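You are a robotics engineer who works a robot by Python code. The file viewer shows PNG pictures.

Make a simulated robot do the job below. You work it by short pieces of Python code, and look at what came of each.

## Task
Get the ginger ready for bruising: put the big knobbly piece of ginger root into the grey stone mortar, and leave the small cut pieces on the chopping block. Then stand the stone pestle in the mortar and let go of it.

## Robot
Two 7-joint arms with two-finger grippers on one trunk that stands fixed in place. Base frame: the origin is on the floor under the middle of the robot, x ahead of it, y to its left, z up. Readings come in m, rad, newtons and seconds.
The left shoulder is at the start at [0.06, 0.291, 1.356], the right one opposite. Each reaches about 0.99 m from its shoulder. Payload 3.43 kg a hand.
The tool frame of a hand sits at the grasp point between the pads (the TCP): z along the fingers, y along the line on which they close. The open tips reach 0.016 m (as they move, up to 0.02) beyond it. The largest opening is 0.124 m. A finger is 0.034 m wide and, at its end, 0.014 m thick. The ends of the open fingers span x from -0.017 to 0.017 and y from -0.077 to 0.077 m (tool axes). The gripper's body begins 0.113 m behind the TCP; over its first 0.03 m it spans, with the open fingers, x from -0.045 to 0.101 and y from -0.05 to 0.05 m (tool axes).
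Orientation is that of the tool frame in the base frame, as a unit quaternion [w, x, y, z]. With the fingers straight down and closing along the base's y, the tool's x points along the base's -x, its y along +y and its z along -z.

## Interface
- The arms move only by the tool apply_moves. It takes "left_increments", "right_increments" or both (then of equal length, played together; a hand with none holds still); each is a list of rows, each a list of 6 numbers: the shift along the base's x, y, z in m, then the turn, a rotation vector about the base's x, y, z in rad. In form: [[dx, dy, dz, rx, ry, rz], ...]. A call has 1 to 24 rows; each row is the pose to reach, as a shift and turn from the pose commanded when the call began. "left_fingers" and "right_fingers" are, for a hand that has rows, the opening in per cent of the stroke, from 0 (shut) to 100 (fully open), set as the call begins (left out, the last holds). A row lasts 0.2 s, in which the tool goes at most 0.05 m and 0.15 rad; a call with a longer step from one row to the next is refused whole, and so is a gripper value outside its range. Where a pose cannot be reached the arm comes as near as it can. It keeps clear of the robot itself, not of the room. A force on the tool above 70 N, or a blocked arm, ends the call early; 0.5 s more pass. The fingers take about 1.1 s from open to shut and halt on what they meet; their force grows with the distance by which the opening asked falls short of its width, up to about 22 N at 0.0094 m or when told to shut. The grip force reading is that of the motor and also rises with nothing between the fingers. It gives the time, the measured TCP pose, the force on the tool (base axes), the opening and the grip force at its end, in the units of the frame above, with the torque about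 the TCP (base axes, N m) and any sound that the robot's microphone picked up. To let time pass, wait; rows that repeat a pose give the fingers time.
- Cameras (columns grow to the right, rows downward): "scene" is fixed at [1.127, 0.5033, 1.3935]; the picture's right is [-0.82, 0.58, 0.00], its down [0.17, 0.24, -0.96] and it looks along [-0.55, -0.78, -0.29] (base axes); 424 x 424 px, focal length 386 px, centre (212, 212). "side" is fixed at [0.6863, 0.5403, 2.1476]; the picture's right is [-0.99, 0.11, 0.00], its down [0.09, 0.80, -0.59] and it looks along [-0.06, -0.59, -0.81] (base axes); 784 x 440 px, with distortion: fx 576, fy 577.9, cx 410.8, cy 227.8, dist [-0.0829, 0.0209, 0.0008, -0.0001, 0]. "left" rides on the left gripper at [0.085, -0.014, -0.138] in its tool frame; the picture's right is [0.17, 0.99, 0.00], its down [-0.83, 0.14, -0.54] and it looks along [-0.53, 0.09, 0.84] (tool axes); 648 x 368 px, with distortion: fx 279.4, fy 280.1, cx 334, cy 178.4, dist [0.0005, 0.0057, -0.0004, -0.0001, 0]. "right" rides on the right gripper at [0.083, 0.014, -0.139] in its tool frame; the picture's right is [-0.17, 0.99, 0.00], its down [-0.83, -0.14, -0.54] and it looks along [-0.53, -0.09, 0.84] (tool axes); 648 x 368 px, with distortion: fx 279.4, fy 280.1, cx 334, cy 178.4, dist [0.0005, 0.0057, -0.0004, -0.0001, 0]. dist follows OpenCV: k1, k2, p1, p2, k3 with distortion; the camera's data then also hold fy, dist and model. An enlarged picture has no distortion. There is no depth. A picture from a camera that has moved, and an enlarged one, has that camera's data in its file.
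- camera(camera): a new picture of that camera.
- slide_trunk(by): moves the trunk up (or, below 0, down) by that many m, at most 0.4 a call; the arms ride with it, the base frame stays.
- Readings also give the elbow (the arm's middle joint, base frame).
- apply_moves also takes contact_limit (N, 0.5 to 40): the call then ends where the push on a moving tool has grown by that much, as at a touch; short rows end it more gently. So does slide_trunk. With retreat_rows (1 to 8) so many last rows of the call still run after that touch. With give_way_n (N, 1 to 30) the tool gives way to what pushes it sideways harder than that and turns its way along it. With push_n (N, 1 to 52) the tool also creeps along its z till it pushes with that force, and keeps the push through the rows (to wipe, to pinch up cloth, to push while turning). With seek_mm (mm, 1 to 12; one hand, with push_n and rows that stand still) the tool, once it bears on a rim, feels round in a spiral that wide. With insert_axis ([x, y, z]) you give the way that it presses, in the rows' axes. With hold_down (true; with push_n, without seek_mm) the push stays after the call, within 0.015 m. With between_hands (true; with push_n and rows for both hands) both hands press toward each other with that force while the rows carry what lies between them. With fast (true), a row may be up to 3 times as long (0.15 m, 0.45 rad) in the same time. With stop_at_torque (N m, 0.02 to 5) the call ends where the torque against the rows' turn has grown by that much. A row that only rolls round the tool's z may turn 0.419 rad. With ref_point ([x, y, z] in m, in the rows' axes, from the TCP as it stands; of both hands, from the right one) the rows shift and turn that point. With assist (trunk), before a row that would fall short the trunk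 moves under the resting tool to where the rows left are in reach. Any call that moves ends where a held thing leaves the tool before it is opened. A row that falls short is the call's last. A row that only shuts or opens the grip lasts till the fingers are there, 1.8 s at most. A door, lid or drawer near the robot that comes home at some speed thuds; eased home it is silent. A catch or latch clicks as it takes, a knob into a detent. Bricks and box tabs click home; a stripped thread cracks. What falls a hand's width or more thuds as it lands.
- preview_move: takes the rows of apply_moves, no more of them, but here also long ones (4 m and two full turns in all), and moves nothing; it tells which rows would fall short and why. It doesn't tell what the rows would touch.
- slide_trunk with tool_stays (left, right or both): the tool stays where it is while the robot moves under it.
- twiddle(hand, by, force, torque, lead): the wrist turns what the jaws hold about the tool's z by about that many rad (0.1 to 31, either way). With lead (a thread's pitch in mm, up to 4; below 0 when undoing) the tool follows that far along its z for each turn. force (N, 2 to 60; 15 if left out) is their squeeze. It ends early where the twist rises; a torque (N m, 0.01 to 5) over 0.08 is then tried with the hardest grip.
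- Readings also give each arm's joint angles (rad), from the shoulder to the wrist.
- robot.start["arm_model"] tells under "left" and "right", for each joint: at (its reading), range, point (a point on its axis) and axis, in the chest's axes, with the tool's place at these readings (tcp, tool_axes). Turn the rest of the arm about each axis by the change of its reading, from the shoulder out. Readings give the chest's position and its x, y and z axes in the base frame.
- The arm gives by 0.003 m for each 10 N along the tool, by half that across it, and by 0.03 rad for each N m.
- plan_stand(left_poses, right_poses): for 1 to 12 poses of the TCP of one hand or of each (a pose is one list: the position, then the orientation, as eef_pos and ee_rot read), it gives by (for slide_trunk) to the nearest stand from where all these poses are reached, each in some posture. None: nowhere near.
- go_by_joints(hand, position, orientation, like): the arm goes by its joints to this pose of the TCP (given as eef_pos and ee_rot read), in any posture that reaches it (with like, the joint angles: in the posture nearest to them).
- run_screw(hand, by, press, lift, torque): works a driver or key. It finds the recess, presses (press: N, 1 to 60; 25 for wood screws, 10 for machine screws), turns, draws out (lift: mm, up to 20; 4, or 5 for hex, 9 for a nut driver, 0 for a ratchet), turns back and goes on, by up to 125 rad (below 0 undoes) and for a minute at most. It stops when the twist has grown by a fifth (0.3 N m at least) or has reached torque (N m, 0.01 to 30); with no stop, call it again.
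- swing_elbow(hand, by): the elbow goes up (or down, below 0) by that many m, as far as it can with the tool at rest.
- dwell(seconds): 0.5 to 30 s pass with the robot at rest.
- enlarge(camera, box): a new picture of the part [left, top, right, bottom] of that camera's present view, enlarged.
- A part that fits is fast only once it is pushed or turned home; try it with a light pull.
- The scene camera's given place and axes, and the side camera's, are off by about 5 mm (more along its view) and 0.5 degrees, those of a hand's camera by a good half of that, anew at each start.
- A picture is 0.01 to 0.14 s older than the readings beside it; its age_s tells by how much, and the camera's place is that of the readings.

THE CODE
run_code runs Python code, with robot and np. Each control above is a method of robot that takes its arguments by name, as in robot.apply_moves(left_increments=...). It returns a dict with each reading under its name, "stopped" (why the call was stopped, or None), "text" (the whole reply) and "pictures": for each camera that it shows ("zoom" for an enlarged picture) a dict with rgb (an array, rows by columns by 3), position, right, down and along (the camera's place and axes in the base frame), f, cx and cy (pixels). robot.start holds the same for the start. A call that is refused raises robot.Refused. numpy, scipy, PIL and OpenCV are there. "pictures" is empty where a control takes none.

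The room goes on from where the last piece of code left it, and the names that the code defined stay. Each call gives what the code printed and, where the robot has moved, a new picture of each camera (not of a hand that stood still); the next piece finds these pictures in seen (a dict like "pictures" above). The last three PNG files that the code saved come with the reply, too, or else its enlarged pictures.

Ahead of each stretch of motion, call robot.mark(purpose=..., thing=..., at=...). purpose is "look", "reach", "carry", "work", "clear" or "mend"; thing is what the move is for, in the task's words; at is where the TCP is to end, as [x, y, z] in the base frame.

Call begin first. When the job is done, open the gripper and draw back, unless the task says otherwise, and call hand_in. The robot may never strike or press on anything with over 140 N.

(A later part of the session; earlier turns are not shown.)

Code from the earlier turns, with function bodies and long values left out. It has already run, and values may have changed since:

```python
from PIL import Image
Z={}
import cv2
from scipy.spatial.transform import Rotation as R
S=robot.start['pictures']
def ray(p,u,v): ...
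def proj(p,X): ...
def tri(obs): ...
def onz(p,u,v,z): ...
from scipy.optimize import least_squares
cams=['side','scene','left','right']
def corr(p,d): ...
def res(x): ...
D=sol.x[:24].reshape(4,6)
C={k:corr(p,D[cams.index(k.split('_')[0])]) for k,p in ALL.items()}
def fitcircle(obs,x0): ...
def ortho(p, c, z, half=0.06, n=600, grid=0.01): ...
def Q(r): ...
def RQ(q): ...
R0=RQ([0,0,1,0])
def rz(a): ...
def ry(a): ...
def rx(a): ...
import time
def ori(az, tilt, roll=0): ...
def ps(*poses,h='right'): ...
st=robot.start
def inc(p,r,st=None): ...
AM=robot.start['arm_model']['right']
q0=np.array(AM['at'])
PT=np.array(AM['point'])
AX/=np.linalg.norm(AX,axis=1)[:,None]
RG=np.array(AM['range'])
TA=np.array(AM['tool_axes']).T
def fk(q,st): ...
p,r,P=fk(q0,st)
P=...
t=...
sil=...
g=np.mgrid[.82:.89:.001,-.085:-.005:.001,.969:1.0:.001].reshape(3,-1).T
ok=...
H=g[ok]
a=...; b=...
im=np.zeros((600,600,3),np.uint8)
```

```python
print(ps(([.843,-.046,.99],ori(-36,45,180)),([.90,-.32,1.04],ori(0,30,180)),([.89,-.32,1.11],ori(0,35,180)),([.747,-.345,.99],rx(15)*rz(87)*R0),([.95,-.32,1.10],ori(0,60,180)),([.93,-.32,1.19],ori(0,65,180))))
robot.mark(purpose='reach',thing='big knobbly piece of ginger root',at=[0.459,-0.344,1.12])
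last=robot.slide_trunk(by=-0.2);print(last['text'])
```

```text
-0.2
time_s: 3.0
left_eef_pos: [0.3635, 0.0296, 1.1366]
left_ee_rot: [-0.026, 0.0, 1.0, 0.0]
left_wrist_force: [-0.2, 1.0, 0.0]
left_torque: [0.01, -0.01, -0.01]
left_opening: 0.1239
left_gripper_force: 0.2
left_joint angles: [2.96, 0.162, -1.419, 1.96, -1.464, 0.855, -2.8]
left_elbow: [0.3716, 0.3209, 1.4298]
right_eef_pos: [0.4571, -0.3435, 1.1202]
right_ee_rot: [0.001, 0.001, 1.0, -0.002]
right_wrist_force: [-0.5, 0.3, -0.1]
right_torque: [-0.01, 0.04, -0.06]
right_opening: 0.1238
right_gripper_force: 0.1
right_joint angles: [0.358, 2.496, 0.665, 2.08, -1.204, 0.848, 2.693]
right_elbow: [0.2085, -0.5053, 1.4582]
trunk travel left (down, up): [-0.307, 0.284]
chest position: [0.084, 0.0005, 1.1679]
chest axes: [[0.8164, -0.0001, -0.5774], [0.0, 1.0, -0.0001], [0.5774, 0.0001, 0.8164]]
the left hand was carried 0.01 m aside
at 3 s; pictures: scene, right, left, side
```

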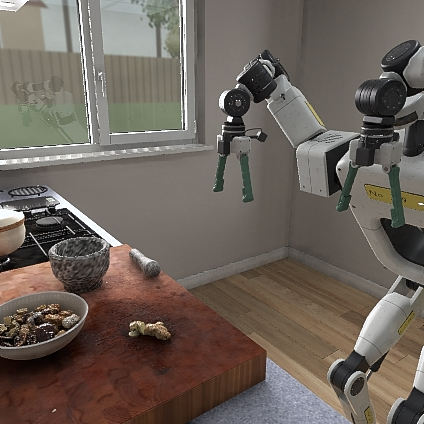

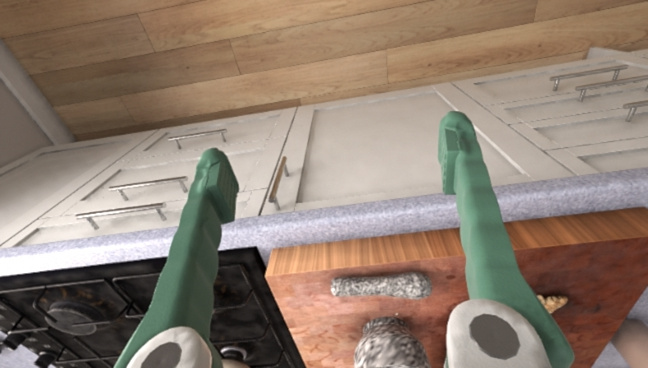

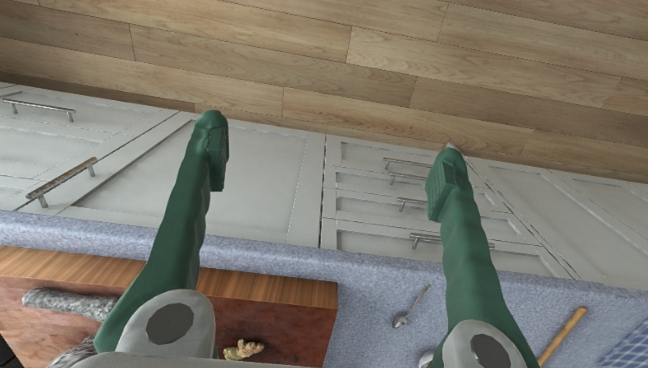

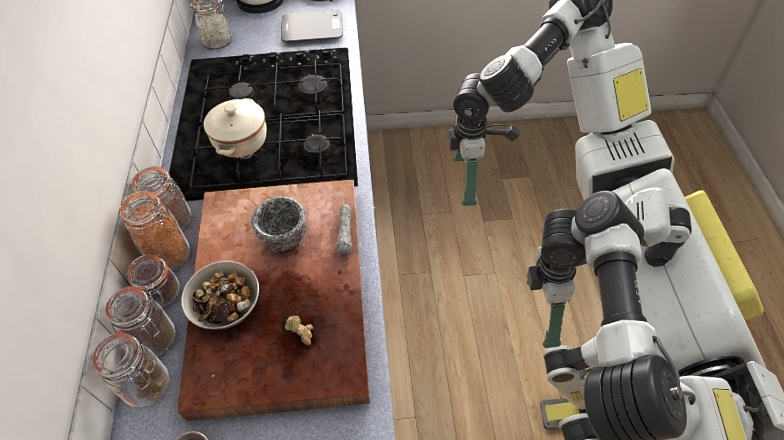

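```python
from scipy.spatial.transform import Slerp
Z['right_p2']=robot.enlarge(camera='right',box=[315,250,445,324])['pictures']['zoom']
def cur():return np.array(last['right_eef_pos']),RQ(last['right_ee_rot'])
def prof(n,a=3,b=3):
    v=np.ones(n)
    for i in range(min(a,n)):v[i]=min(v[i],(i+1)/(a+1))
    for i in range(min(b,n)):v[-1-i]=min(v[-1-i],(i+1)/(b+1))
    return np.cumsum(v)/v.sum()
def rows(poses,p0=None,r0=None):
    if p0 is None:p0,r0=cur()
    out=[list(map(float,np.r_[p-p0,(r*r0.inv()).as_rotvec()])) for p,r in poses]
    pp=[(p0,r0)]+list(poses)
    print('rows',len(out),'max step',round(max(np.linalg.norm(a[0]-b[0]) for a,b in zip(pp,pp[1:])),4),round(max((a[1]*b[1].inv()).magnitude() for a,b in zip(pp,pp[1:])),4))
    return out
def bez(P,t):
    P=[np.array(p,float) for p in P]
    while len(P)>1:P=[(1-t)*a+t*b for a,b in zip(P,P[1:])]
    return P[0]
def show(o):
    print({k:o[k] for k in o if k.startswith('right') or k in('stopped','time_s','chest position')})
    print([l for l in o['text'].split('\n') if not l.startswith(('left_','right_','time_s','chest','trunk travel'))])
p0,r0=cur()
pre=np.array([0.815,-0.032,1.045]);rg=ori(-28,45,180)
path=[(bez([p0,[0.66,-0.27,1.13],[0.78,-0.06,1.11],pre],t),ori(-28*t,45*t,-180*t)) for t in prof(23)]
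rw=rows(path)
print(robot.preview_move(right_increments=rw+[inc([.841,-.046,.992],rg)])['text'])
```

```text
rows 23 max step 0.0315 0.1448
right hand would fall short: row 7, 8, 9, 10, 11, 12, 13, 14, 15, 16, 17, 18, 19, 20, 21, 22, 23, 24 (row 7: joint 2, 5 at its end (1 is at the shoulder); short by 0.03 m and 0.14 rad; another posture of the arm reaches the last pose; with assist the robot looks for a place from which the rows are in reach)
at 3 s; pictures: scene, side, 214_zoom.png
```

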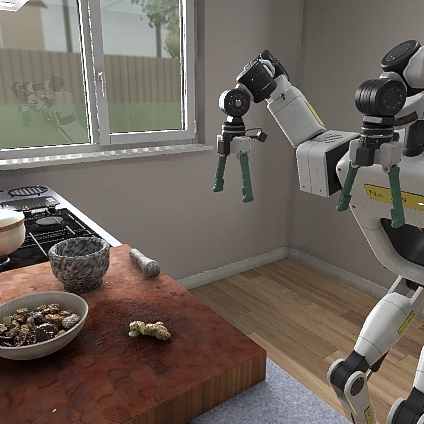

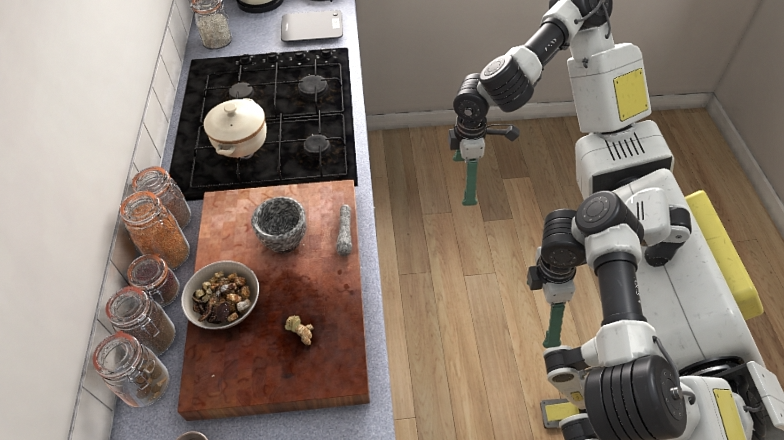

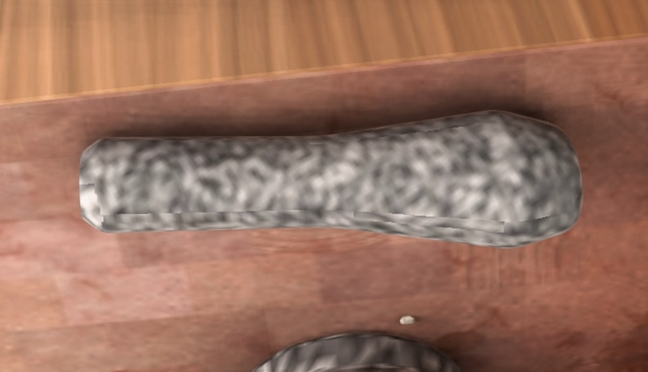

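```python
def rod(a,t):
    K=np.array([[0,-a[2],a[1]],[a[2],0,-a[0]],[-a[1],a[0],0]]);return np.eye(3)+np.sin(t)*K+(1-np.cos(t))*K@K
def fk2(q,st):
    Rm=np.eye(3);t=np.zeros(3)
    for i in range(7):
        Ri=rod(AX[i],q[i]-q0[i]);t=t+Rm@(PT[i]-Ri@PT[i]);Rm=Rm@Ri
    Cx=np.array(st['chest axes']).T
    return np.array(st['chest position'])+Cx@(Rm@np.array(AM['tcp'])+t),Cx@Rm@TA
MID=RG.mean(1);HW=(RG[:,1]-RG[:,0])/2
def ik(p,r,qs,w=0.003,wl=0.0):
    M=r.as_matrix()
    def f(q):
        a,b=fk2(q,last);return np.r_[a-p,0.2*(b-M).ravel(),w*((q-MID)/HW)**4,wl*(q-qs)]
    s=least_squares(f,np.clip(qs,RG[:,0]+1e-3,RG[:,1]-1e-3),bounds=(RG[:,0],RG[:,1]),max_nfev=80)
    return s.x,np.linalg.norm(s.fun[:12])
qn=np.array(last['right_joint angles']);print(qn,fk2(qn,last)[0])
keys={'pre':(pre,rg),'g':(np.array([.841,-.046,.992]),rg),'m':(np.array([.90,-.32,1.045]),ori(0,33,180)),'p':(np.array([.747,-.345,.99]),rx(10)*rz(87)*R0),'pf':(np.array([.95,-.32,1.10]),ori(0,62,180))}
rng=np.random.default_rng(0)
for k,(p,r) in keys.items():
    sols=[]
    for i in range(25):
        q,e=ik(p,r,qn if i==0 else MID+HW*rng.uniform(-.9,.9,7))
        if e<0.003 and all(np.abs(q-s).max()>.4 for s in sols):sols.append(q)
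    print(k)
    for q in sols:print('  ',q.round(2),'margin',(HW-np.abs(q-MID)).min().round(2),'elbow',fk(q,last)[2][3])
```

```text
[ 0.358  2.496  0.665  2.08  -1.204  0.848  2.693] [ 0.458  -0.3433  1.1194]
pre
   [ 2.6  -0.35 -2.1   0.72 -1.38 -0.02 -0.04] margin 0.05 elbow [ 0.4285 -0.1313  1.2829]
   [ 1.86 -0.19 -0.77  1.13 -0.06 -1.86 -1.99] margin 0.15 elbow [ 0.4617 -0.1978  1.0571]
   [ 2.02 -0.37 -1.08  0.65  1.46 -1.83  3.  ] margin 0.0 elbow [ 0.4463 -0.1245  1.1136]
g
   [ 1.83 -0.18 -0.69  1.   -0.51 -1.73 -1.6 ] margin 0.23 elbow [ 0.4612 -0.2033  1.0504]
m
   [ 2.51  0.33 -1.83  0.73 -1.17  0.09 -1.12] margin 0.3 elbow [ 0.4571 -0.3854  1.2693]
   [ 1.96 -0.04 -0.06  0.81  1.03 -1.59  2.18] margin 0.36 elbow [ 0.4819 -0.2734  1.0998]
   [ 2.53 -0.23  1.88  0.73  1.16  0.11  1.01] margin 0.17 elbow [ 0.4628 -0.2311  1.2755]
p
   [ 2.66  0.31 -2.43  0.83 -1.25  0.95  0.55] margin 0.14 elbow [ 0.4438 -0.3881  1.3032]
pf
   [ 2.16  0.57 -1.14  1.15 -0.84 -0.63 -1.44] margin 0.63 elbow [ 0.4404 -0.4733  1.1595]
   [ 1.75 -0.19  0.28  1.22  0.52 -1.17  2.38] margin 0.21 elbow [ 0.4575 -0.2265  1.0245]
   [-0.71  2.56  1.44  1.18 -0.72 -0.4  -1.11] margin 0.0 elbow [ 0.4306 -0.475   1.2335]
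   [ 2.65 -0.39  2.17  1.2   0.6  -0.28  0.71] margin 0.01 elbow [ 0.436  -0.168   1.3026]
at 3 s; pictures: none, as the robot has not moved
```

```python
pre=np.array([0.805,-0.030,1.085])
qg=np.array([1.83,-0.18,-0.69,1.,-0.51,-1.73,-1.6])
qp,e=ik(pre,rg,qg,wl=0.002);print(qp,e)
for t in np.linspace(0,1,11):
    p,r,P=fk(qn+(qp-qn)*t,last);print(round(t,1),p,r.apply([0,0,1]),'elb',P[3],'wr',P[5])
q=qp;seq=[(pre,rg),keys['g'],(np.array([.83,-.05,1.08]),rg),(np.array([.88,-.32,1.12]),ori(0,35,180)),keys['m'],(np.array([.86,-.32,1.12]),ori(0,33,180)),keys['p'],(np.array([.93,-.32,1.2]),ori(0,62,180)),keys['pf']]
for (pa,ra),(pb,rb) in zip(seq,seq[1:]):
    sl=Slerp([0,1],R.concatenate([ra,rb]));em=0;mm=9
    for t in np.linspace(0,1,8):
        q,e=ik(pa+(pb-pa)*t,sl(t),q,wl=0.003);em=max(em,e);mm=min(mm,(HW-np.abs(q-MID)).min())
    print(pb,q.round(2),round(em,4),round(mm,2))
```

```text
[ 1.897  -0.2298 -0.6332  1.1269 -0.3259 -1.9282 -1.8282] 6.319053323518602e-05
0.0 [ 0.458  -0.3433  1.1194] [ 0.0017 -0.0027 -1.    ] elb [ 0.2061 -0.5062  1.4587] wr [ 0.4576 -0.3426  1.3644]
0.1 [ 0.5429 -0.4186  1.1602] [ 0.3985  0.1533 -0.9042] elb [ 0.1533 -0.5862  1.3989] wr [ 0.4452 -0.4562  1.3817]
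0.2 [ 0.6058 -0.5148  1.1895] [ 0.707   0.1741 -0.6855] elb [ 0.122  -0.6431  1.3122] wr [ 0.4326 -0.5574  1.3574]
0.3 [ 0.6524 -0.6106  1.1842] [ 0.882   0.0776 -0.4647] elb [ 0.1204 -0.6721  1.2116] wr [ 0.4363 -0.6296  1.298 ]
0.4 [ 0.6975 -0.6766  1.138 ] [ 0.9391 -0.0715 -0.336 ] elb [ 0.1506 -0.6708  1.1126] wr [ 0.4674 -0.659   1.2203]
0.5 [ 0.7525 -0.6862  1.0664] [ 0.9234 -0.1998 -0.3277] elb [ 0.2079 -0.6392  1.0304] wr [ 0.5263 -0.6372  1.1467]
0.6 [ 0.8158 -0.6275  0.9986] [ 0.8736 -0.2638 -0.409 ] elb [ 0.282  -0.5799  0.9766] wr [ 0.6018 -0.5628  1.0988]
0.7 [ 0.8714 -0.5078  0.9617] [ 0.8079 -0.2674 -0.5252] elb [ 0.3587 -0.4975  0.9577] wr [ 0.6735 -0.4422  1.0904]
0.8 [ 0.8976 -0.3496  0.9686] [ 0.7346 -0.2516 -0.6301] elb [ 0.4226 -0.3988  0.9733] wr [ 0.7177 -0.2879  1.123 ]
0.9 [ 0.8775 -0.182   1.0151] [ 0.6672 -0.2642 -0.6965] elb [ 0.4602 -0.2916  1.0166] wr [ 0.7141 -0.1172  1.1857]
1.0 [ 0.805 -0.03   1.085] [ 0.6244 -0.3319 -0.707 ] elb [ 0.4626 -0.1844  1.0755] wr [0.6521 0.0514 1.2582]
[ 0.841 -0.046  0.992] [ 1.82 -0.16 -0.77  1.05 -0.17 -1.73 -1.87] 0.0001 0.08
[ 0.83 -0.05  1.08] [ 1.92 -0.19 -0.67  1.08 -0.18 -1.85 -1.96] 0.0 0.15
[ 0.88 -0.32  1.12] [ 1.99  0.02  0.28  0.97 -0.91 -1.8  -2.47] 0.0001 0.15
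[ 0.9   -0.32   1.045] [ 1.97  0.12  0.11  0.78 -1.08 -1.56 -2.22] 0.0001 0.21
[ 0.86 -0.32  1.12] [ 1.98 -0.03  0.39  1.02 -0.99 -1.92 -2.44] 0.0001 0.08
[ 0.747 -0.345  0.99 ] [ 2.25  0.04 -0.25  0.03  1.29 -2.01 -2.85] 0.0384 0.0
[ 0.93 -0.32  1.2 ] [ 2.58  0.07 -1.48  0.03 -1.04 -0.05 -1.65] 0.0904 0.0
[ 0.95 -0.32  1.1 ] [ 2.42  0.07 -1.49  0.03 -0.89 -0.03 -1.66] 0.0697 0.0
at 3 s; pictures: none, as the robot has not moved
```

```python
def ik3(p,r,qs,q3):
    M=r.as_matrix()
    def f(q):
        a,b=fk2(q,last);return np.r_[a-p,0.2*(b-M).ravel(),0.1*(q[2]-q3)]
    s=least_squares(f,np.clip(qs,RG[:,0]+1e-3,RG[:,1]-1e-3),bounds=(RG[:,0],RG[:,1]),max_nfev=60)
    return s.x,np.linalg.norm(s.fun)
def jpath(qa,qb):
    T=np.array([fk2(qa+(qb-qa)*t,last)[0] for t in np.linspace(0,1,21)])
    d=T[-1]-T[0];s=((T-T[0])@d/(d@d)).clip(0,1)
    return np.linalg.norm(T-T[0]-s[:,None]*d,axis=1).max().round(3),T[:,2].min().round(3)
for name,(p,r) in {'g':keys['g'],'g20':(keys['g'][0],ori(-20,40,180)),'pre':(pre,rg),'mid':(np.array([.72,-.15,1.13]),ori(-10,30,180)),'mid2':(np.array([.62,-.3,1.13]),ori(0,20,-120)),'m':keys['m'],'p':keys['p']}.items():
    print(name);q=np.array([1.83,-0.18,-0.3,1.,-0.8,-1.73,-1.6])
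    for q3 in np.arange(-0.3,-2.6,-0.25):
        q,e=ik3(p,r,q,q3)
        if e<0.01:print('  ',q.round(2),round(e,4),jpath(qn,q))
```

```text
g
   [ 1.92 -0.21 -0.6   0.85 -1.02 -1.7  -1.16] 0.006 (np.float64(0.463), np.float64(0.842))
   [ 1.81 -0.16 -0.8   1.05 -0.07 -1.73 -1.96] 0.0 (np.float64(0.474), np.float64(0.898))
   [ 1.86 -0.24 -1.01  0.89  0.95 -1.71 -2.79] 0.0054 (np.float64(0.528), np.float64(0.919))
g20
   [ 1.99 -0.2  -0.55  0.75 -1.29 -1.55 -1.05] 0.0 (np.float64(0.45), np.float64(0.845))
   [ 2.11 -0.19 -0.8   0.64 -1.41 -1.28 -0.81] 0.0 (np.float64(0.427), np.float64(0.829))
   [ 2.2  -0.18 -1.05  0.61 -1.44 -1.03 -0.68] 0.0 (np.float64(0.404), np.float64(0.818))
   [ 2.28 -0.18 -1.3   0.61 -1.44 -0.78 -0.57] 0.0 (np.float64(0.379), np.float64(0.808))
   [ 2.35 -0.19 -1.55  0.64 -1.41 -0.53 -0.46] 0.0 (np.float64(0.354), np.float64(0.8))
   [ 2.43 -0.21 -1.8   0.7  -1.35 -0.29 -0.34] 0.0 (np.float64(0.327), np.float64(0.793))
   [ 2.51 -0.24 -2.05  0.77 -1.26 -0.07 -0.2 ] 0.0 (np.float64(0.302), np.float64(0.789))
   [ 2.6  -0.28 -2.3   0.85 -1.12  0.15 -0.04] 0.0 (np.float64(0.276), np.float64(0.787))
   [ 2.69 -0.35 -2.55  0.94 -0.92  0.33  0.16] 0.0 (np.float64(0.266), np.float64(0.78))
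pre
   [ 1.97 -0.35 -0.3   0.89 -1.16 -2.   -1.17] 0.0 (np.float64(0.467), np.float64(0.9))
   [ 1.9  -0.26 -0.55  1.1  -0.54 -1.94 -1.67] 0.0 (np.float64(0.463), np.float64(0.946))
   [ 1.92 -0.19 -0.8   1.14  0.11 -1.92 -2.15] 0.0 (np.float64(0.476), np.float64(0.985))
   [ 2.01 -0.2  -1.05  1.03  0.8  -1.96 -2.67] 0.0 (np.float64(0.511), np.float64(1.007))
mid
mid2
m
   [ 2.12  0.23 -0.3   0.58 -1.34 -1.18 -1.82] 0.0 (np.float64(0.442), np.float64(0.978))
   [ 2.19  0.27 -0.55  0.54 -1.37 -0.96 -1.7 ] 0.0 (np.float64(0.416), np.float64(0.965))
   [ 2.25  0.29 -0.8   0.53 -1.37 -0.74 -1.6 ] 0.0 (np.float64(0.389), np.float64(0.948))
   [ 2.31  0.31 -1.05  0.55 -1.36 -0.53 -1.5 ] 0.0 (np.float64(0.362), np.float64(0.93))
   [ 2.37  0.32 -1.3   0.59 -1.33 -0.32 -1.39] 0.0 (np.float64(0.338), np.float64(0.912))
   [ 2.43  0.33 -1.55  0.64 -1.27 -0.12 -1.27] 0.0 (np.float64(0.315), np.float64(0.895))
   [ 2.51  0.33 -1.8   0.72 -1.18  0.07 -1.14] 0.0 (np.float64(0.293), np.float64(0.879))
   [ 2.58  0.32 -2.05  0.8  -1.06  0.23 -0.99] 0.0 (np.float64(0.273), np.float64(0.865))
   [ 2.66  0.29 -2.3   0.88 -0.89  0.37 -0.81] 0.0 (np.float64(0.253), np.float64(0.851))
   [ 2.74  0.24 -2.55  0.95 -0.67  0.48 -0.61] 0.0 (np.float64(0.239), np.float64(0.835))
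p
at 3 s; pictures: none, as the robot has not moved
```

```python
pre=np.array([0.79,-0.035,1.12]);rp=ori(-24,54,180)
qp,e=ik3(pre,rp,qg,-0.72);print(qp,e)
robot.mark(purpose='reach',thing='big knobbly piece of ginger root',at=list(map(float,pre)))
try:
    last=robot.go_by_joints(hand='right',position=list(map(float,pre)),orientation=list(map(float,Q(rp))),like=list(map(float,qp)));print(last['text'])
except robot.Refused as ex:print('refused',ex)
```

```text
[ 1.8798 -0.1576 -0.72    1.3297 -0.348  -1.9491 -1.8353] 1.1932551459472256e-05
time_s: 14.3
left_eef_pos: [0.3641, 0.0307, 1.1357]
left_ee_rot: [-0.025, 0.0, 1.0, 0.001]
left_wrist_force: [1.1, 0.4, 0.2]
left_torque: [0.03, -0.02, 0.0]
left_opening: 0.1239
left_gripper_force: 0.0
left_joint angles: [2.96, 0.162, -1.419, 1.96, -1.464, 0.855, -2.8]
left_elbow: [0.3742, 0.3226, 1.4315]
right_eef_pos: [0.7902, -0.0353, 1.12]
right_ee_rot: [0.096, 0.871, -0.186, 0.444]
right_wrist_force: [0.0, 0.1, 0.0]
right_torque: [0.01, 0.02, -0.01]
right_opening: 0.1238
right_gripper_force: 0.0
right_joint angles: [2.0, -0.087, -1.096, 1.299, 0.564, -1.967, -2.447]
right_elbow: [0.4781, -0.2288, 1.0986]
trunk travel left (down, up): [-0.307, 0.284]
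chest position: [0.0847, 0.0016, 1.1683]
chest axes: [[0.8159, -0.0001, -0.5782], [0.0, 1.0, -0.0001], [0.5782, 0.0001, 0.8159]]
at 14 s; pictures: scene, right, side
```

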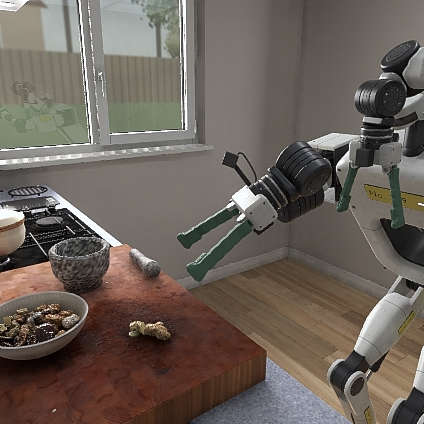

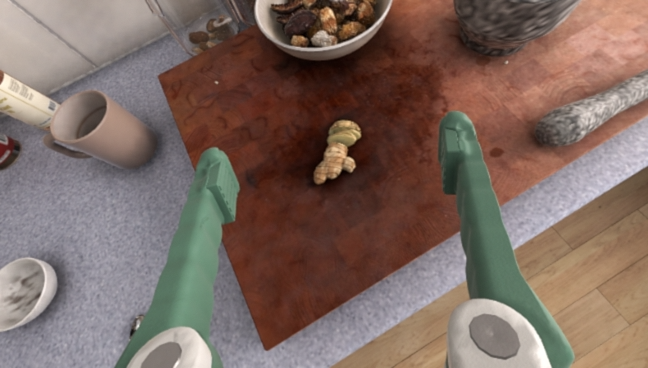

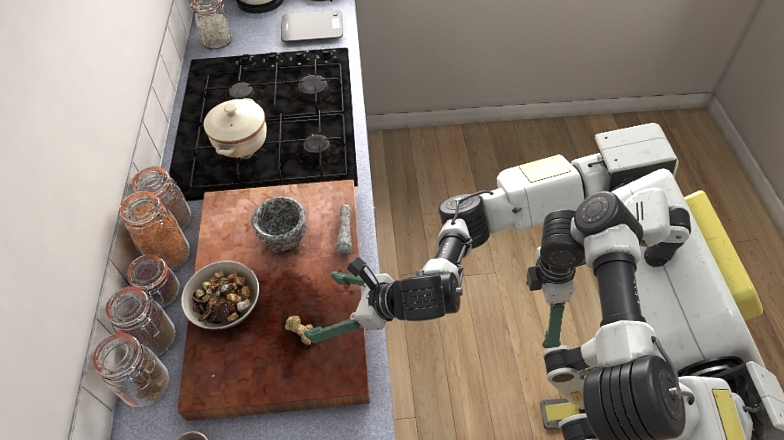

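```python
Z['r2']=seen['right']
Z['r2_g']=robot.enlarge(camera='right',box=[265,110,410,192])['pictures']['zoom']
Z['r2_c']=robot.enlarge(camera='right',box=[430,45,648,170])['pictures']['zoom']
Image.fromarray(Z['r2_g']['rgb']).resize((1296,744),Image.LANCZOS).save('a.png')
Image.fromarray(Z['r2_c']['rgb']).save('b.png')
Image.fromarray(np.hstack([ortho(Z['r2_g'],[0.855,-0.06],0.978),ortho(C['side_g'],[0.855,-0.06],0.978)])).save('o.png')
print({k:v for k,v in Z['r2_g'].items() if k!='rgb'})
```

```text
{'position': array([ 0.727 , -0.0203,  1.2676]), 'right': array([-0.4935, -0.8597, -0.1315]), 'down': array([-0.7854,  0.5056, -0.3569]), 'along': array([ 0.3734, -0.0729, -0.9248]), 'f': 1248.5, 'cx': 308.2, 'cy': 307.9, 'age_s': 0.019}
at 14 s; pictures: a.png, b.png, o.png
```

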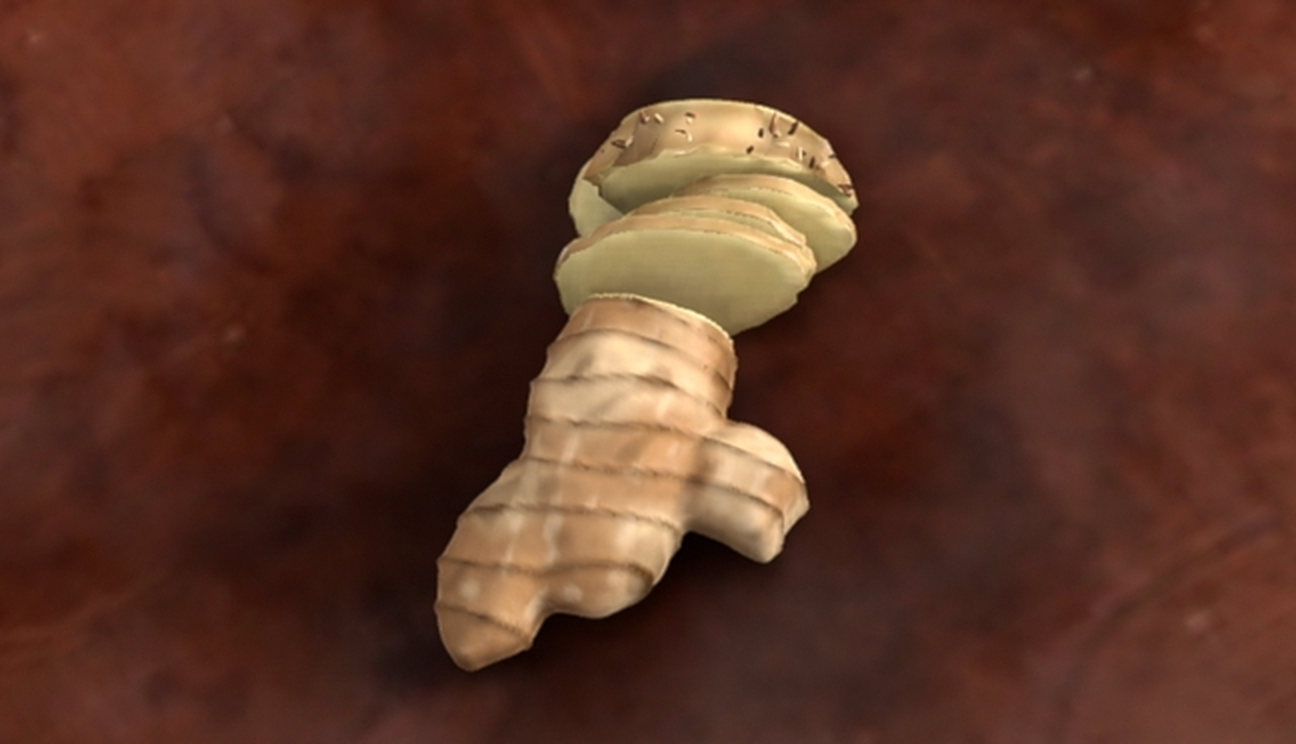

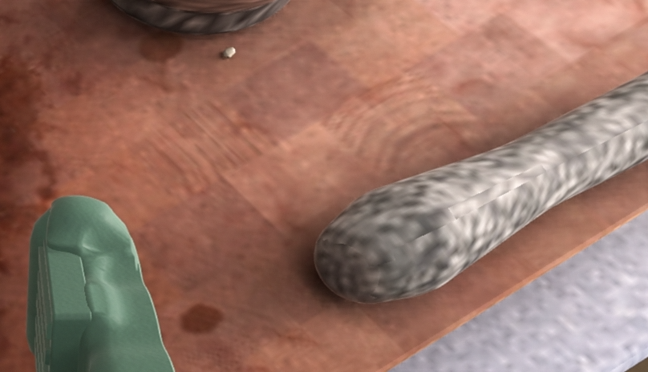

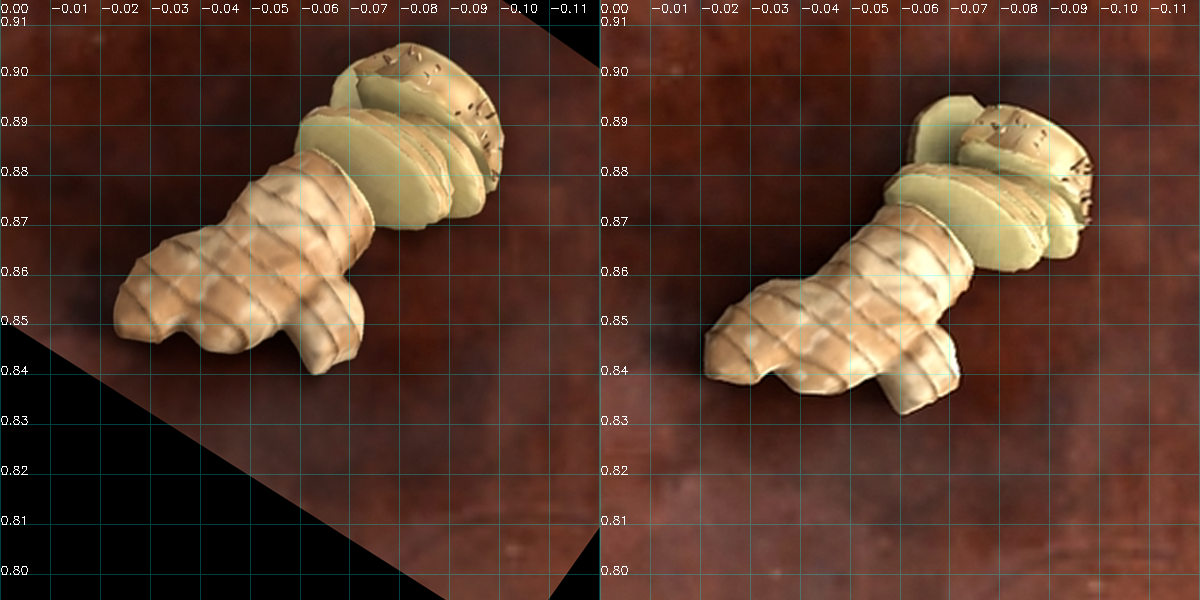

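```python
ALL={**Z,**S}
pts={
'crumb':[('side_m',387,301),('scene_m',354,304.5),('right_m',354,23),('right_p',402,358),('right_p2',407,320),('r2_c',229,52.5)],
'spot':[('side_m',533,408),('scene_p',291,360.5),('right_p',629,154),('r2_c',201,319)],
'corner':[('side_m',588,41),('scene_p',99.5,97.5)],
'c2':[('side_b',553,376),('scene',266,351),('right',576,162),('left',337,222),('r2',267,351)],
'c3':[('side_b',226,412),('left',315,316),('r2',158,76)],
'crumb2':[('side_b',288.5,348),('r2',216.5,82.5)],
'gtip':[('side_g',446,302),('scene_g',338,250),('left_g',416,158),('r2_g',236,333)],
'gknob':[('side_g',467,213),('left_g',325,132),('r2_g',383,279)],
}
def corr(p,d):
    q=dict(p);B=np.array([p['right'],p['down'],p['along']]).T;r=R.from_rotvec(B@d[3:])
    q['position']=np.array(p['position'])+B@d[:3]
    for k in ['right','down','along']:q[k]=r.apply(np.array(p[k]))
    return q
def cam(k):
    k=k.split('_')[0];return cams.index(k) if k in cams else 3
def BA():
    global D,C,XP
    X0=np.concatenate([tri([(ALL[k],u,v) for k,u,v in o])[0] for o in pts.values()])
    def res(x):
        D=x[:24].reshape(4,6);X=x[24:].reshape(-1,3);r=[]
        for i,c in enumerate(cams):
            s=1 if i<2 else .55
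            r+=list(D[i,:3]/(np.array([.003,.003,.005])*s))+list(D[i,3:]/(0.006*s))
        for j,(n,o) in enumerate(pts.items()):
            for k,u,v in o:
                p=corr(ALL[k],D[cam(k)]);dist=np.linalg.norm(X[j]-p['position'])
                sg=np.hypot(0.8,(0.0006 if n[0]!='g' else .0012)*p['f']/dist)
                r+=list((proj(p,X[j])[0]-[u,v])/sg)
        zs=X[:6,2]-[0.001,0,0,0,0,.001];r+=list((zs-zs.mean())/0.001)
        return np.array(r)
    sol=least_squares(res,np.r_[np.zeros(24),X0],x_scale=0.001)
    D=sol.x[:24].reshape(4,6);print(D,sol.cost);XP=dict(zip(pts,sol.x[24:].reshape(-1,3)));print(XP)
    C={k:corr(p,D[cam(k)]) for k,p in ALL.items()}
    return sol
sol=BA();print(sol.fun.round(1))
Image.fromarray(np.hstack([ortho(C['r2_g'],[0.855,-0.06],0.981),ortho(C['side_g'],[0.855,-0.06],0.981)])).save('o.png')
```

```text
[[ 0.0006  0.      0.0007 -0.0003  0.0017  0.0021]
 [-0.0005  0.0004 -0.003  -0.0018 -0.0008 -0.0015]
 [-0.0004  0.0021 -0.0007 -0.005  -0.0008 -0.0016]
 [ 0.002   0.0016  0.0012 -0.0033 -0.0026 -0.0035]] 19.893634299962365
{'crumb': array([ 0.8609, -0.2976,  0.9713]), 'spot': array([ 0.7738, -0.2087,  0.9704]), 'corner': array([ 0.7261, -0.4969,  0.9702]), 'c2': array([0.7262, 0.0984, 0.9698]), 'c3': array([1.1265, 0.0988, 0.9702]), 'crumb2': array([1.0577, 0.0258, 0.9715]), 'gtip': array([ 0.8458, -0.0235,  0.9756]), 'gknob': array([ 0.8393, -0.0635,  0.9718])}
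[ 0.2  0.   0.1 -0.   0.3  0.4 -0.2  0.1 -0.6 -0.3 -0.1 -0.2 -0.2  1.3 -0.3 -1.5 -0.2 -0.5  1.2  0.9  0.4 -1.  -0.8 -1.1 -0.3 -0.5 -0.2 -0.  -0.4  0.9 -0.3
  0.8  1.9 -2.8  0.7 -0.8  0.4  1.   0.2 -0.2 -0.9  1.3  0.1  0.7 -0.1 -0.1  0.1  0.  -0.3 -0.2  0.4 -0.6 -1.1 -0.5 -0.4  0.7 -0.8  0.5 -0.2 -0.4  0.7 -1.
 -0.2 -0.1 -0.2  0.3  0.4  0.1  1.2 -0.4 -0.5  0.7 -0.4  0.8 -0.5  0.3 -0.3  0.1  0.1  0.2  0.4  0.3  0.   0.1 -0.  -0.4 -0.   0.3]
at 14 s; pictures: o.png
```

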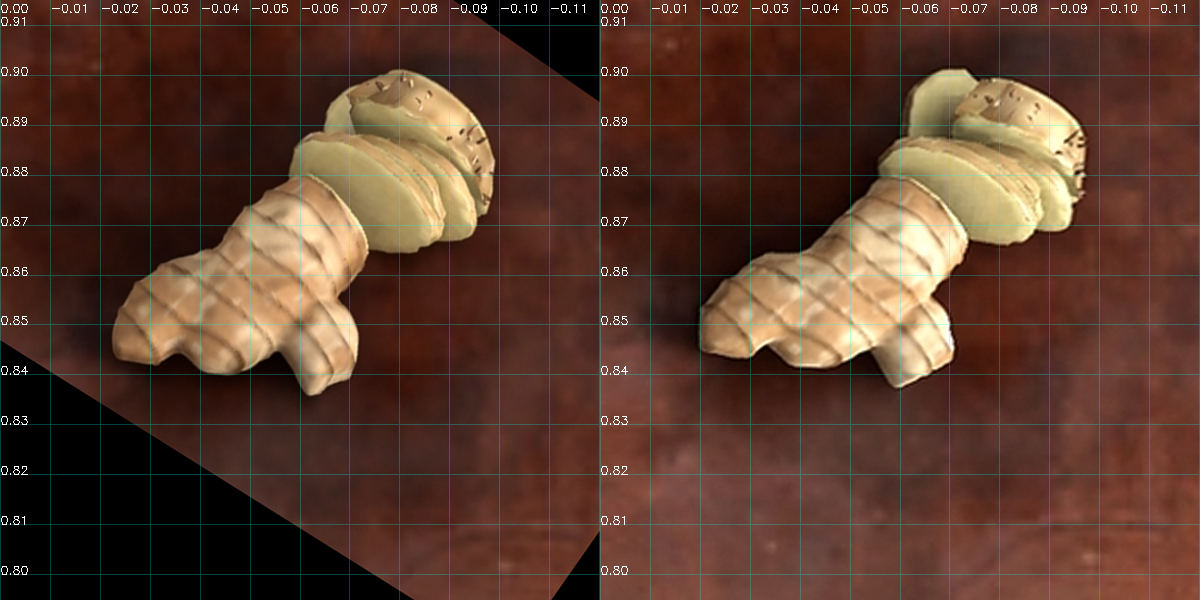

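```python
def mk(P,r1,n,a=2,b=2):
    p0,r0=cur();sl=Slerp([0,1],R.concatenate([r0,r1]))
    return [(bez([p0]+P,t),sl(min(t,1))) for t in prof(n,a,b)]
rg=ori(-25,44,180);G=np.array([0.848,-0.047,0.995])
rw=rows(mk([[0.842,-0.045,1.065],G+[0,0,.022]],rg,8))
pv=robot.preview_move(right_increments=rw+[inc(G-[0,0,.004],rg)])['text'];print(pv)
if 'short' not in pv:
    robot.mark(purpose='reach',thing='big knobbly piece of ginger root',at=list(map(float,G)))
    last=robot.apply_moves(right_increments=rw,right_fingers=56);show(last)
    Z['r3_g']=robot.enlarge(camera='right',box=[225,80,445,205])['pictures']['zoom']
    Z['scene_g3']=robot.enlarge(camera='scene',box=[110,275,200,365])['pictures']['zoom']
    Z['side_g3']=robot.enlarge(camera='side',box=[255,290,345,370])['pictures']['zoom']
```

```text
rows 8 max step 0.0224 0.0293
every row is in reach
{'stopped': None, 'time_s': 16.3, 'right_eef_pos': [0.8461, -0.0468, 1.0167], 'right_ee_rot': [0.079, 0.905, -0.2, 0.367], 'right_wrist_force': [-0.7, -0.3, 0.3], 'right_torque': [0.0, 0.01, 0.01], 'right_opening': 0.0691, 'right_gripper_force': 0.2, 'right_joint angles': [1.85, -0.183, -0.86, 1.014, 0.483, -1.723, -2.492], 'right_elbow': [0.4618, -0.1948, 1.0521], "right joints allow a turn about the tool's z of": [1.047, -1.571], 'chest position': [0.0847, 0.0013, 1.1683]}
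["right joints allow a turn about the tool's z of: [1.047, -1.571]"]
at 16 s; pictures: scene, right, side, 223_zoom.png, 224_zoom.png, 225_zoom.png
```

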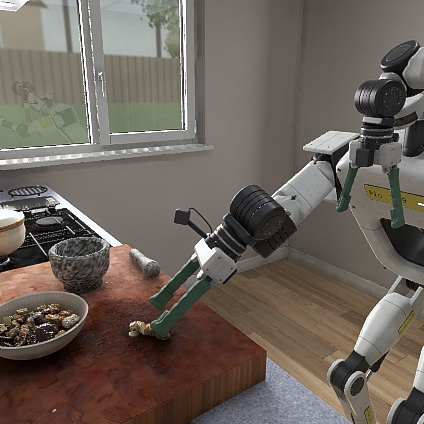

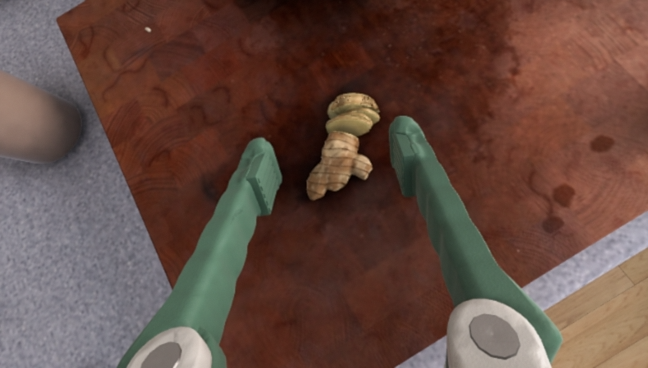

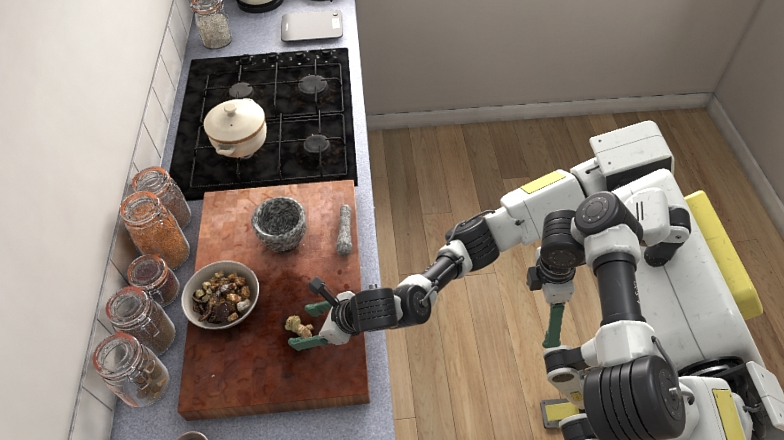

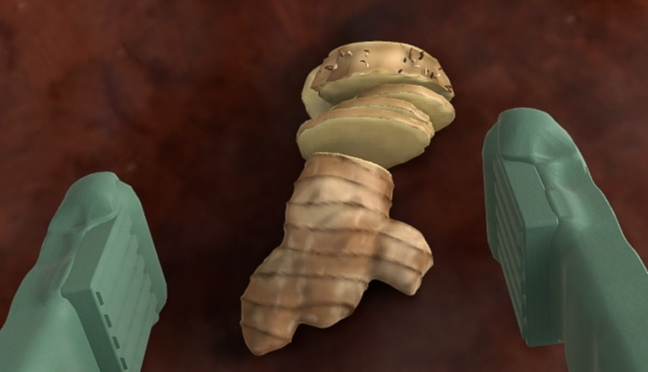

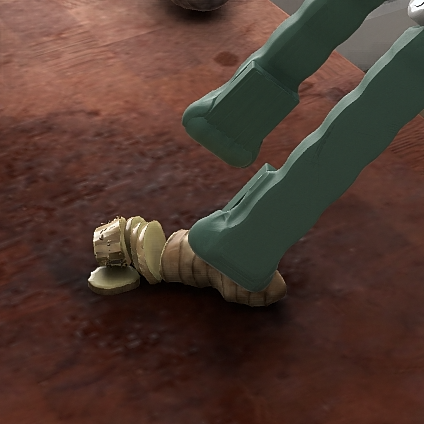

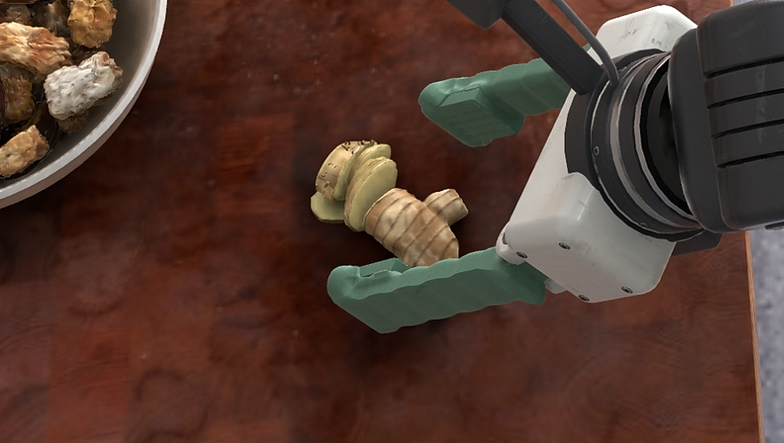

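```python
def cc(k):return corr(Z[k],D[cam(k)])
p,r=cur();print(r.apply(np.eye(3)))
ims=[]
for k in ['r3_g','scene_g3','side_g3']:
    c=cc(k);im=np.ascontiguousarray(c['rgb']).copy()
    for sx in(-1,1):
        for sy in(-1,1):
            X=p+r.apply([sx*.010,sy*(0.0691/2+.007),.012]);u=proj(c,X)[0]
            cv2.circle(im,tuple(np.round(u).astype(int)),int(.007*c['f']/((X-c['position'])@c['along'])),(255,255,0),1)
    ims.append(cv2.resize(im,(int(im.shape[1]*500/im.shape[0]),500)))
Image.fromarray(np.hstack(ims[1:])).save('a.png');Image.fromarray(ims[0]).save('b.png')
Image.fromarray(np.hstack([ortho(cc('r3_g'),[0.855,-0.06],0.978),ortho(Z['r3_g'],[0.855,-0.06],0.978)])).save('o.png')
print('tip',tri([(cc('r3_g'),257,355),(cc('r2_g'),236,335)]))
Z['r3']=seen['right']
print(tri([(cc('r3'),148.5,29.5),(cc('r2'),216.5,82.5)]),tri([(cc('r3'),602,144),(cc('r2_c'),201,319),(cc('right_p'),629,154)]))
```

```text
[[ 0.6506 -0.304   0.6959]
 [-0.42   -0.9075 -0.0038]
 [ 0.6327 -0.2898 -0.7181]]
tip (array([ 0.8459, -0.024 ,  0.9742]), array([0.0001, 0.0001]))
(array([1.0699, 0.0278, 0.9614]), array([0.0002, 0.0002])) (array([ 0.7734, -0.2086,  0.971 ]), array([0.0006, 0.0007, 0.001 ]))
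at 16 s; pictures: a.png, b.png, o.png
```

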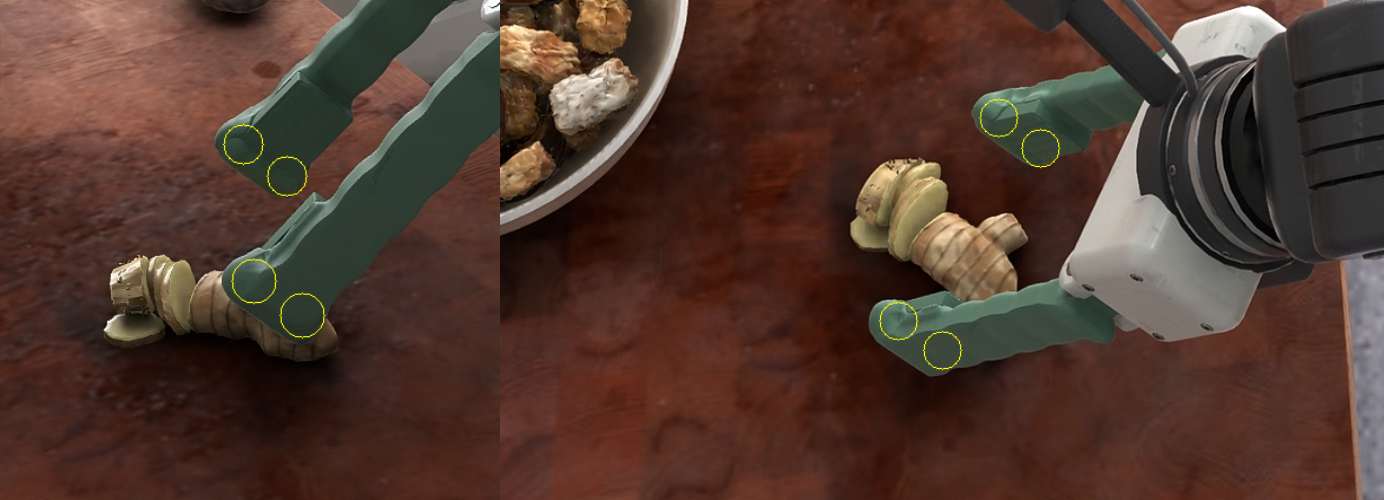

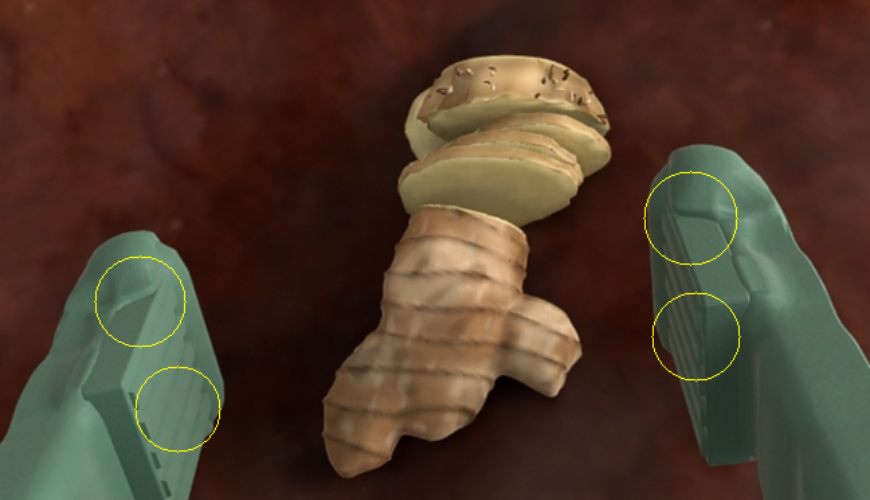

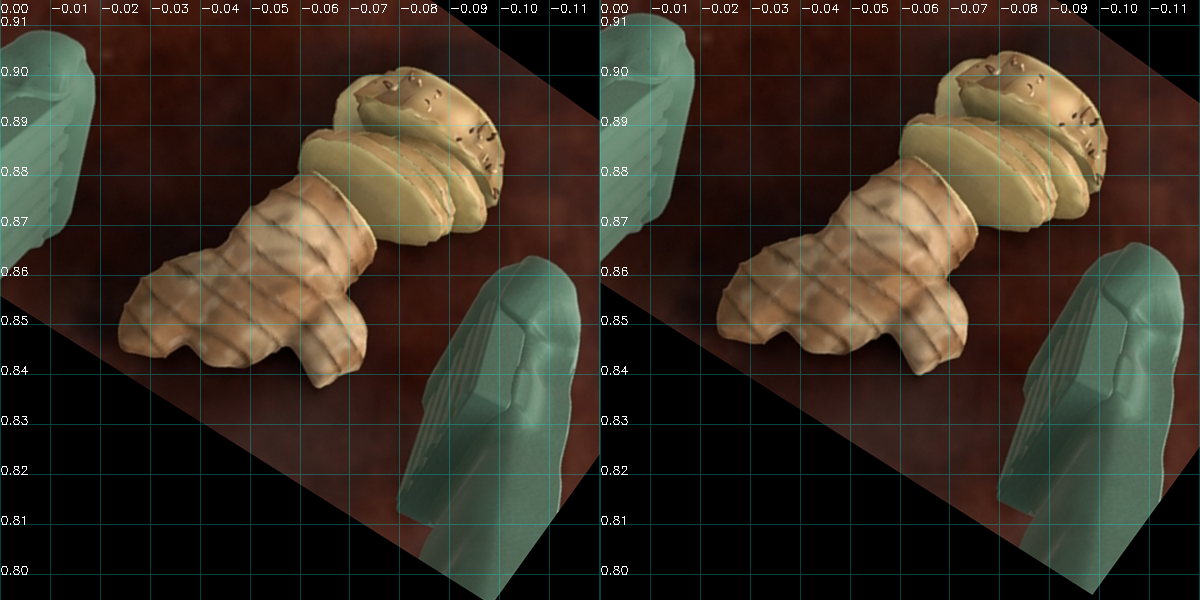

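```python
d=np.array([0.0015,-0.0012,-0.0225])
last=robot.apply_moves(right_increments=[list(d*t)+[0,0,0] for t in (.25,.5,.7,.85,.93,1)],contact_limit=3);show(last)
Z['r4_g']=robot.enlarge(camera='right',box=[225,80,445,205])['pictures']['zoom']
Z['scene_g4']=robot.enlarge(camera='scene',box=[115,290,185,360])['pictures']['zoom']
Z['side_g4']=robot.enlarge(camera='side',box=[255,290,345,370])['pictures']['zoom']
```

```text
{'stopped': None, 'time_s': 17.9, 'right_eef_pos': [0.8484, -0.0476, 0.9937], 'right_ee_rot': [0.079, 0.905, -0.2, 0.367], 'right_wrist_force': [-1.0, -0.1, -0.3], 'right_torque': [-0.01, -0.03, 0.0], 'right_opening': 0.0691, 'right_gripper_force': 0.1, 'right_joint angles': [1.817, -0.176, -0.871, 1.016, 0.48, -1.695, -2.473], 'right_elbow': [0.456, -0.1996, 1.0381], "right joints allow a turn about the tool's z of": [1.222, -1.745], 'chest position': [0.0847, 0.0014, 1.1683]}
["right joints allow a turn about the tool's z of: [1.222, -1.745]"]
at 18 s; pictures: scene, right, side, 228_zoom.png, 229_zoom.png, 230_zoom.png
```

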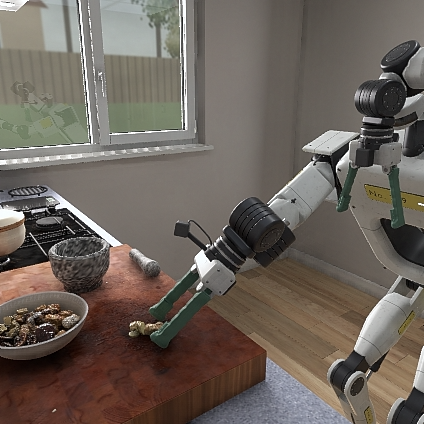

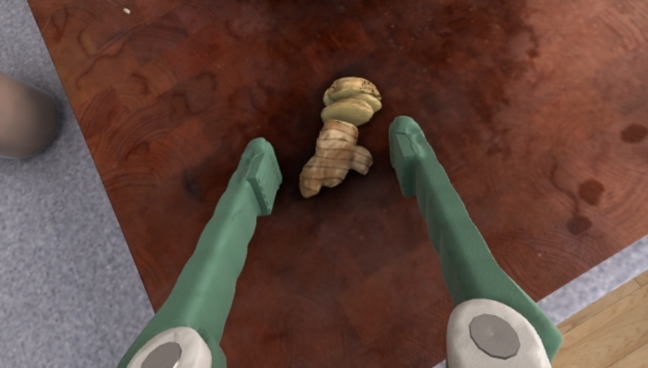

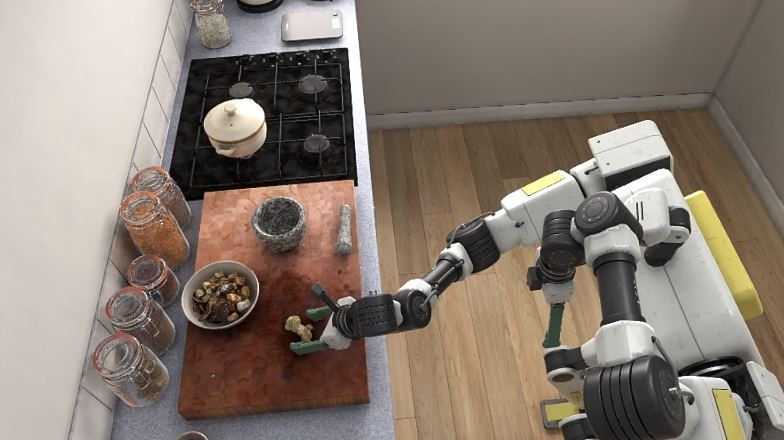

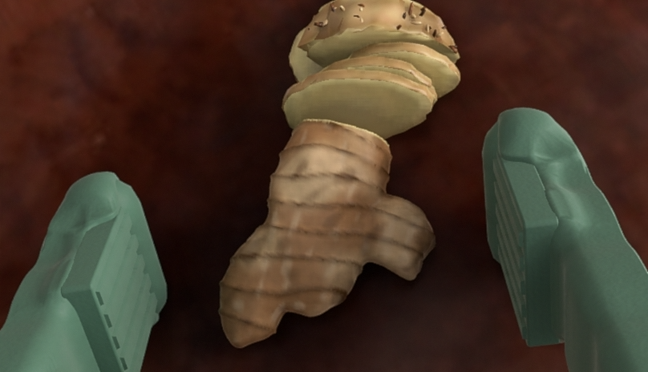

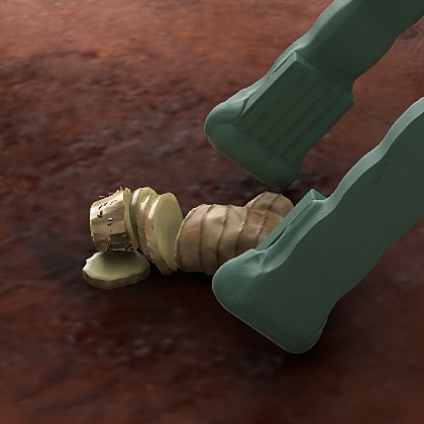

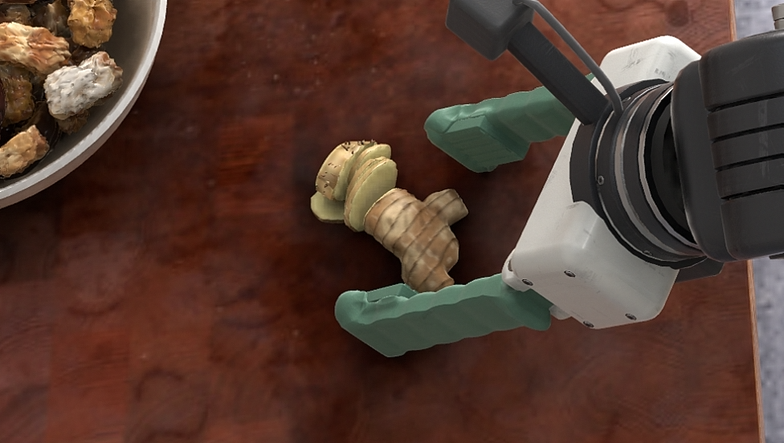

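```python
print('far',tri([(cc('scene_g4'),296,333),(cc('side_g4'),390,341)]))
print('near',tri([(cc('scene_g4'),280,167),(cc('side_g4'),481,157)]))
print('knob',tri([(cc('scene_g'),272,184),(cc('side_g'),448,207),(cc('r4_g'),402,238)]))
print('tipknob',tri([(cc('scene_g'),312,248),(cc('side_g'),434,285),(cc('r4_g'),252,305)]))
print('flat slice top',tri([(cc('scene_g'),84,238),(cc('side_g'),311,200)]))
```

```text
far (array([ 0.8687, -0.0069,  0.9782]), array([0.0006, 0.0006]))
near (array([ 0.8319, -0.085 ,  0.978 ]), array([0.0004, 0.0004]))
knob (array([ 0.846 , -0.0659,  0.9761]), array([0.0012, 0.0008, 0.0016]))
tipknob (array([ 0.8515, -0.031 ,  0.9755]), array([0.0015, 0.0006, 0.001 ]))
flat slice top (array([ 0.9025, -0.0759,  0.9736]), array([0.0002, 0.0002]))
at 18 s; pictures: none, as the robot has not moved
```

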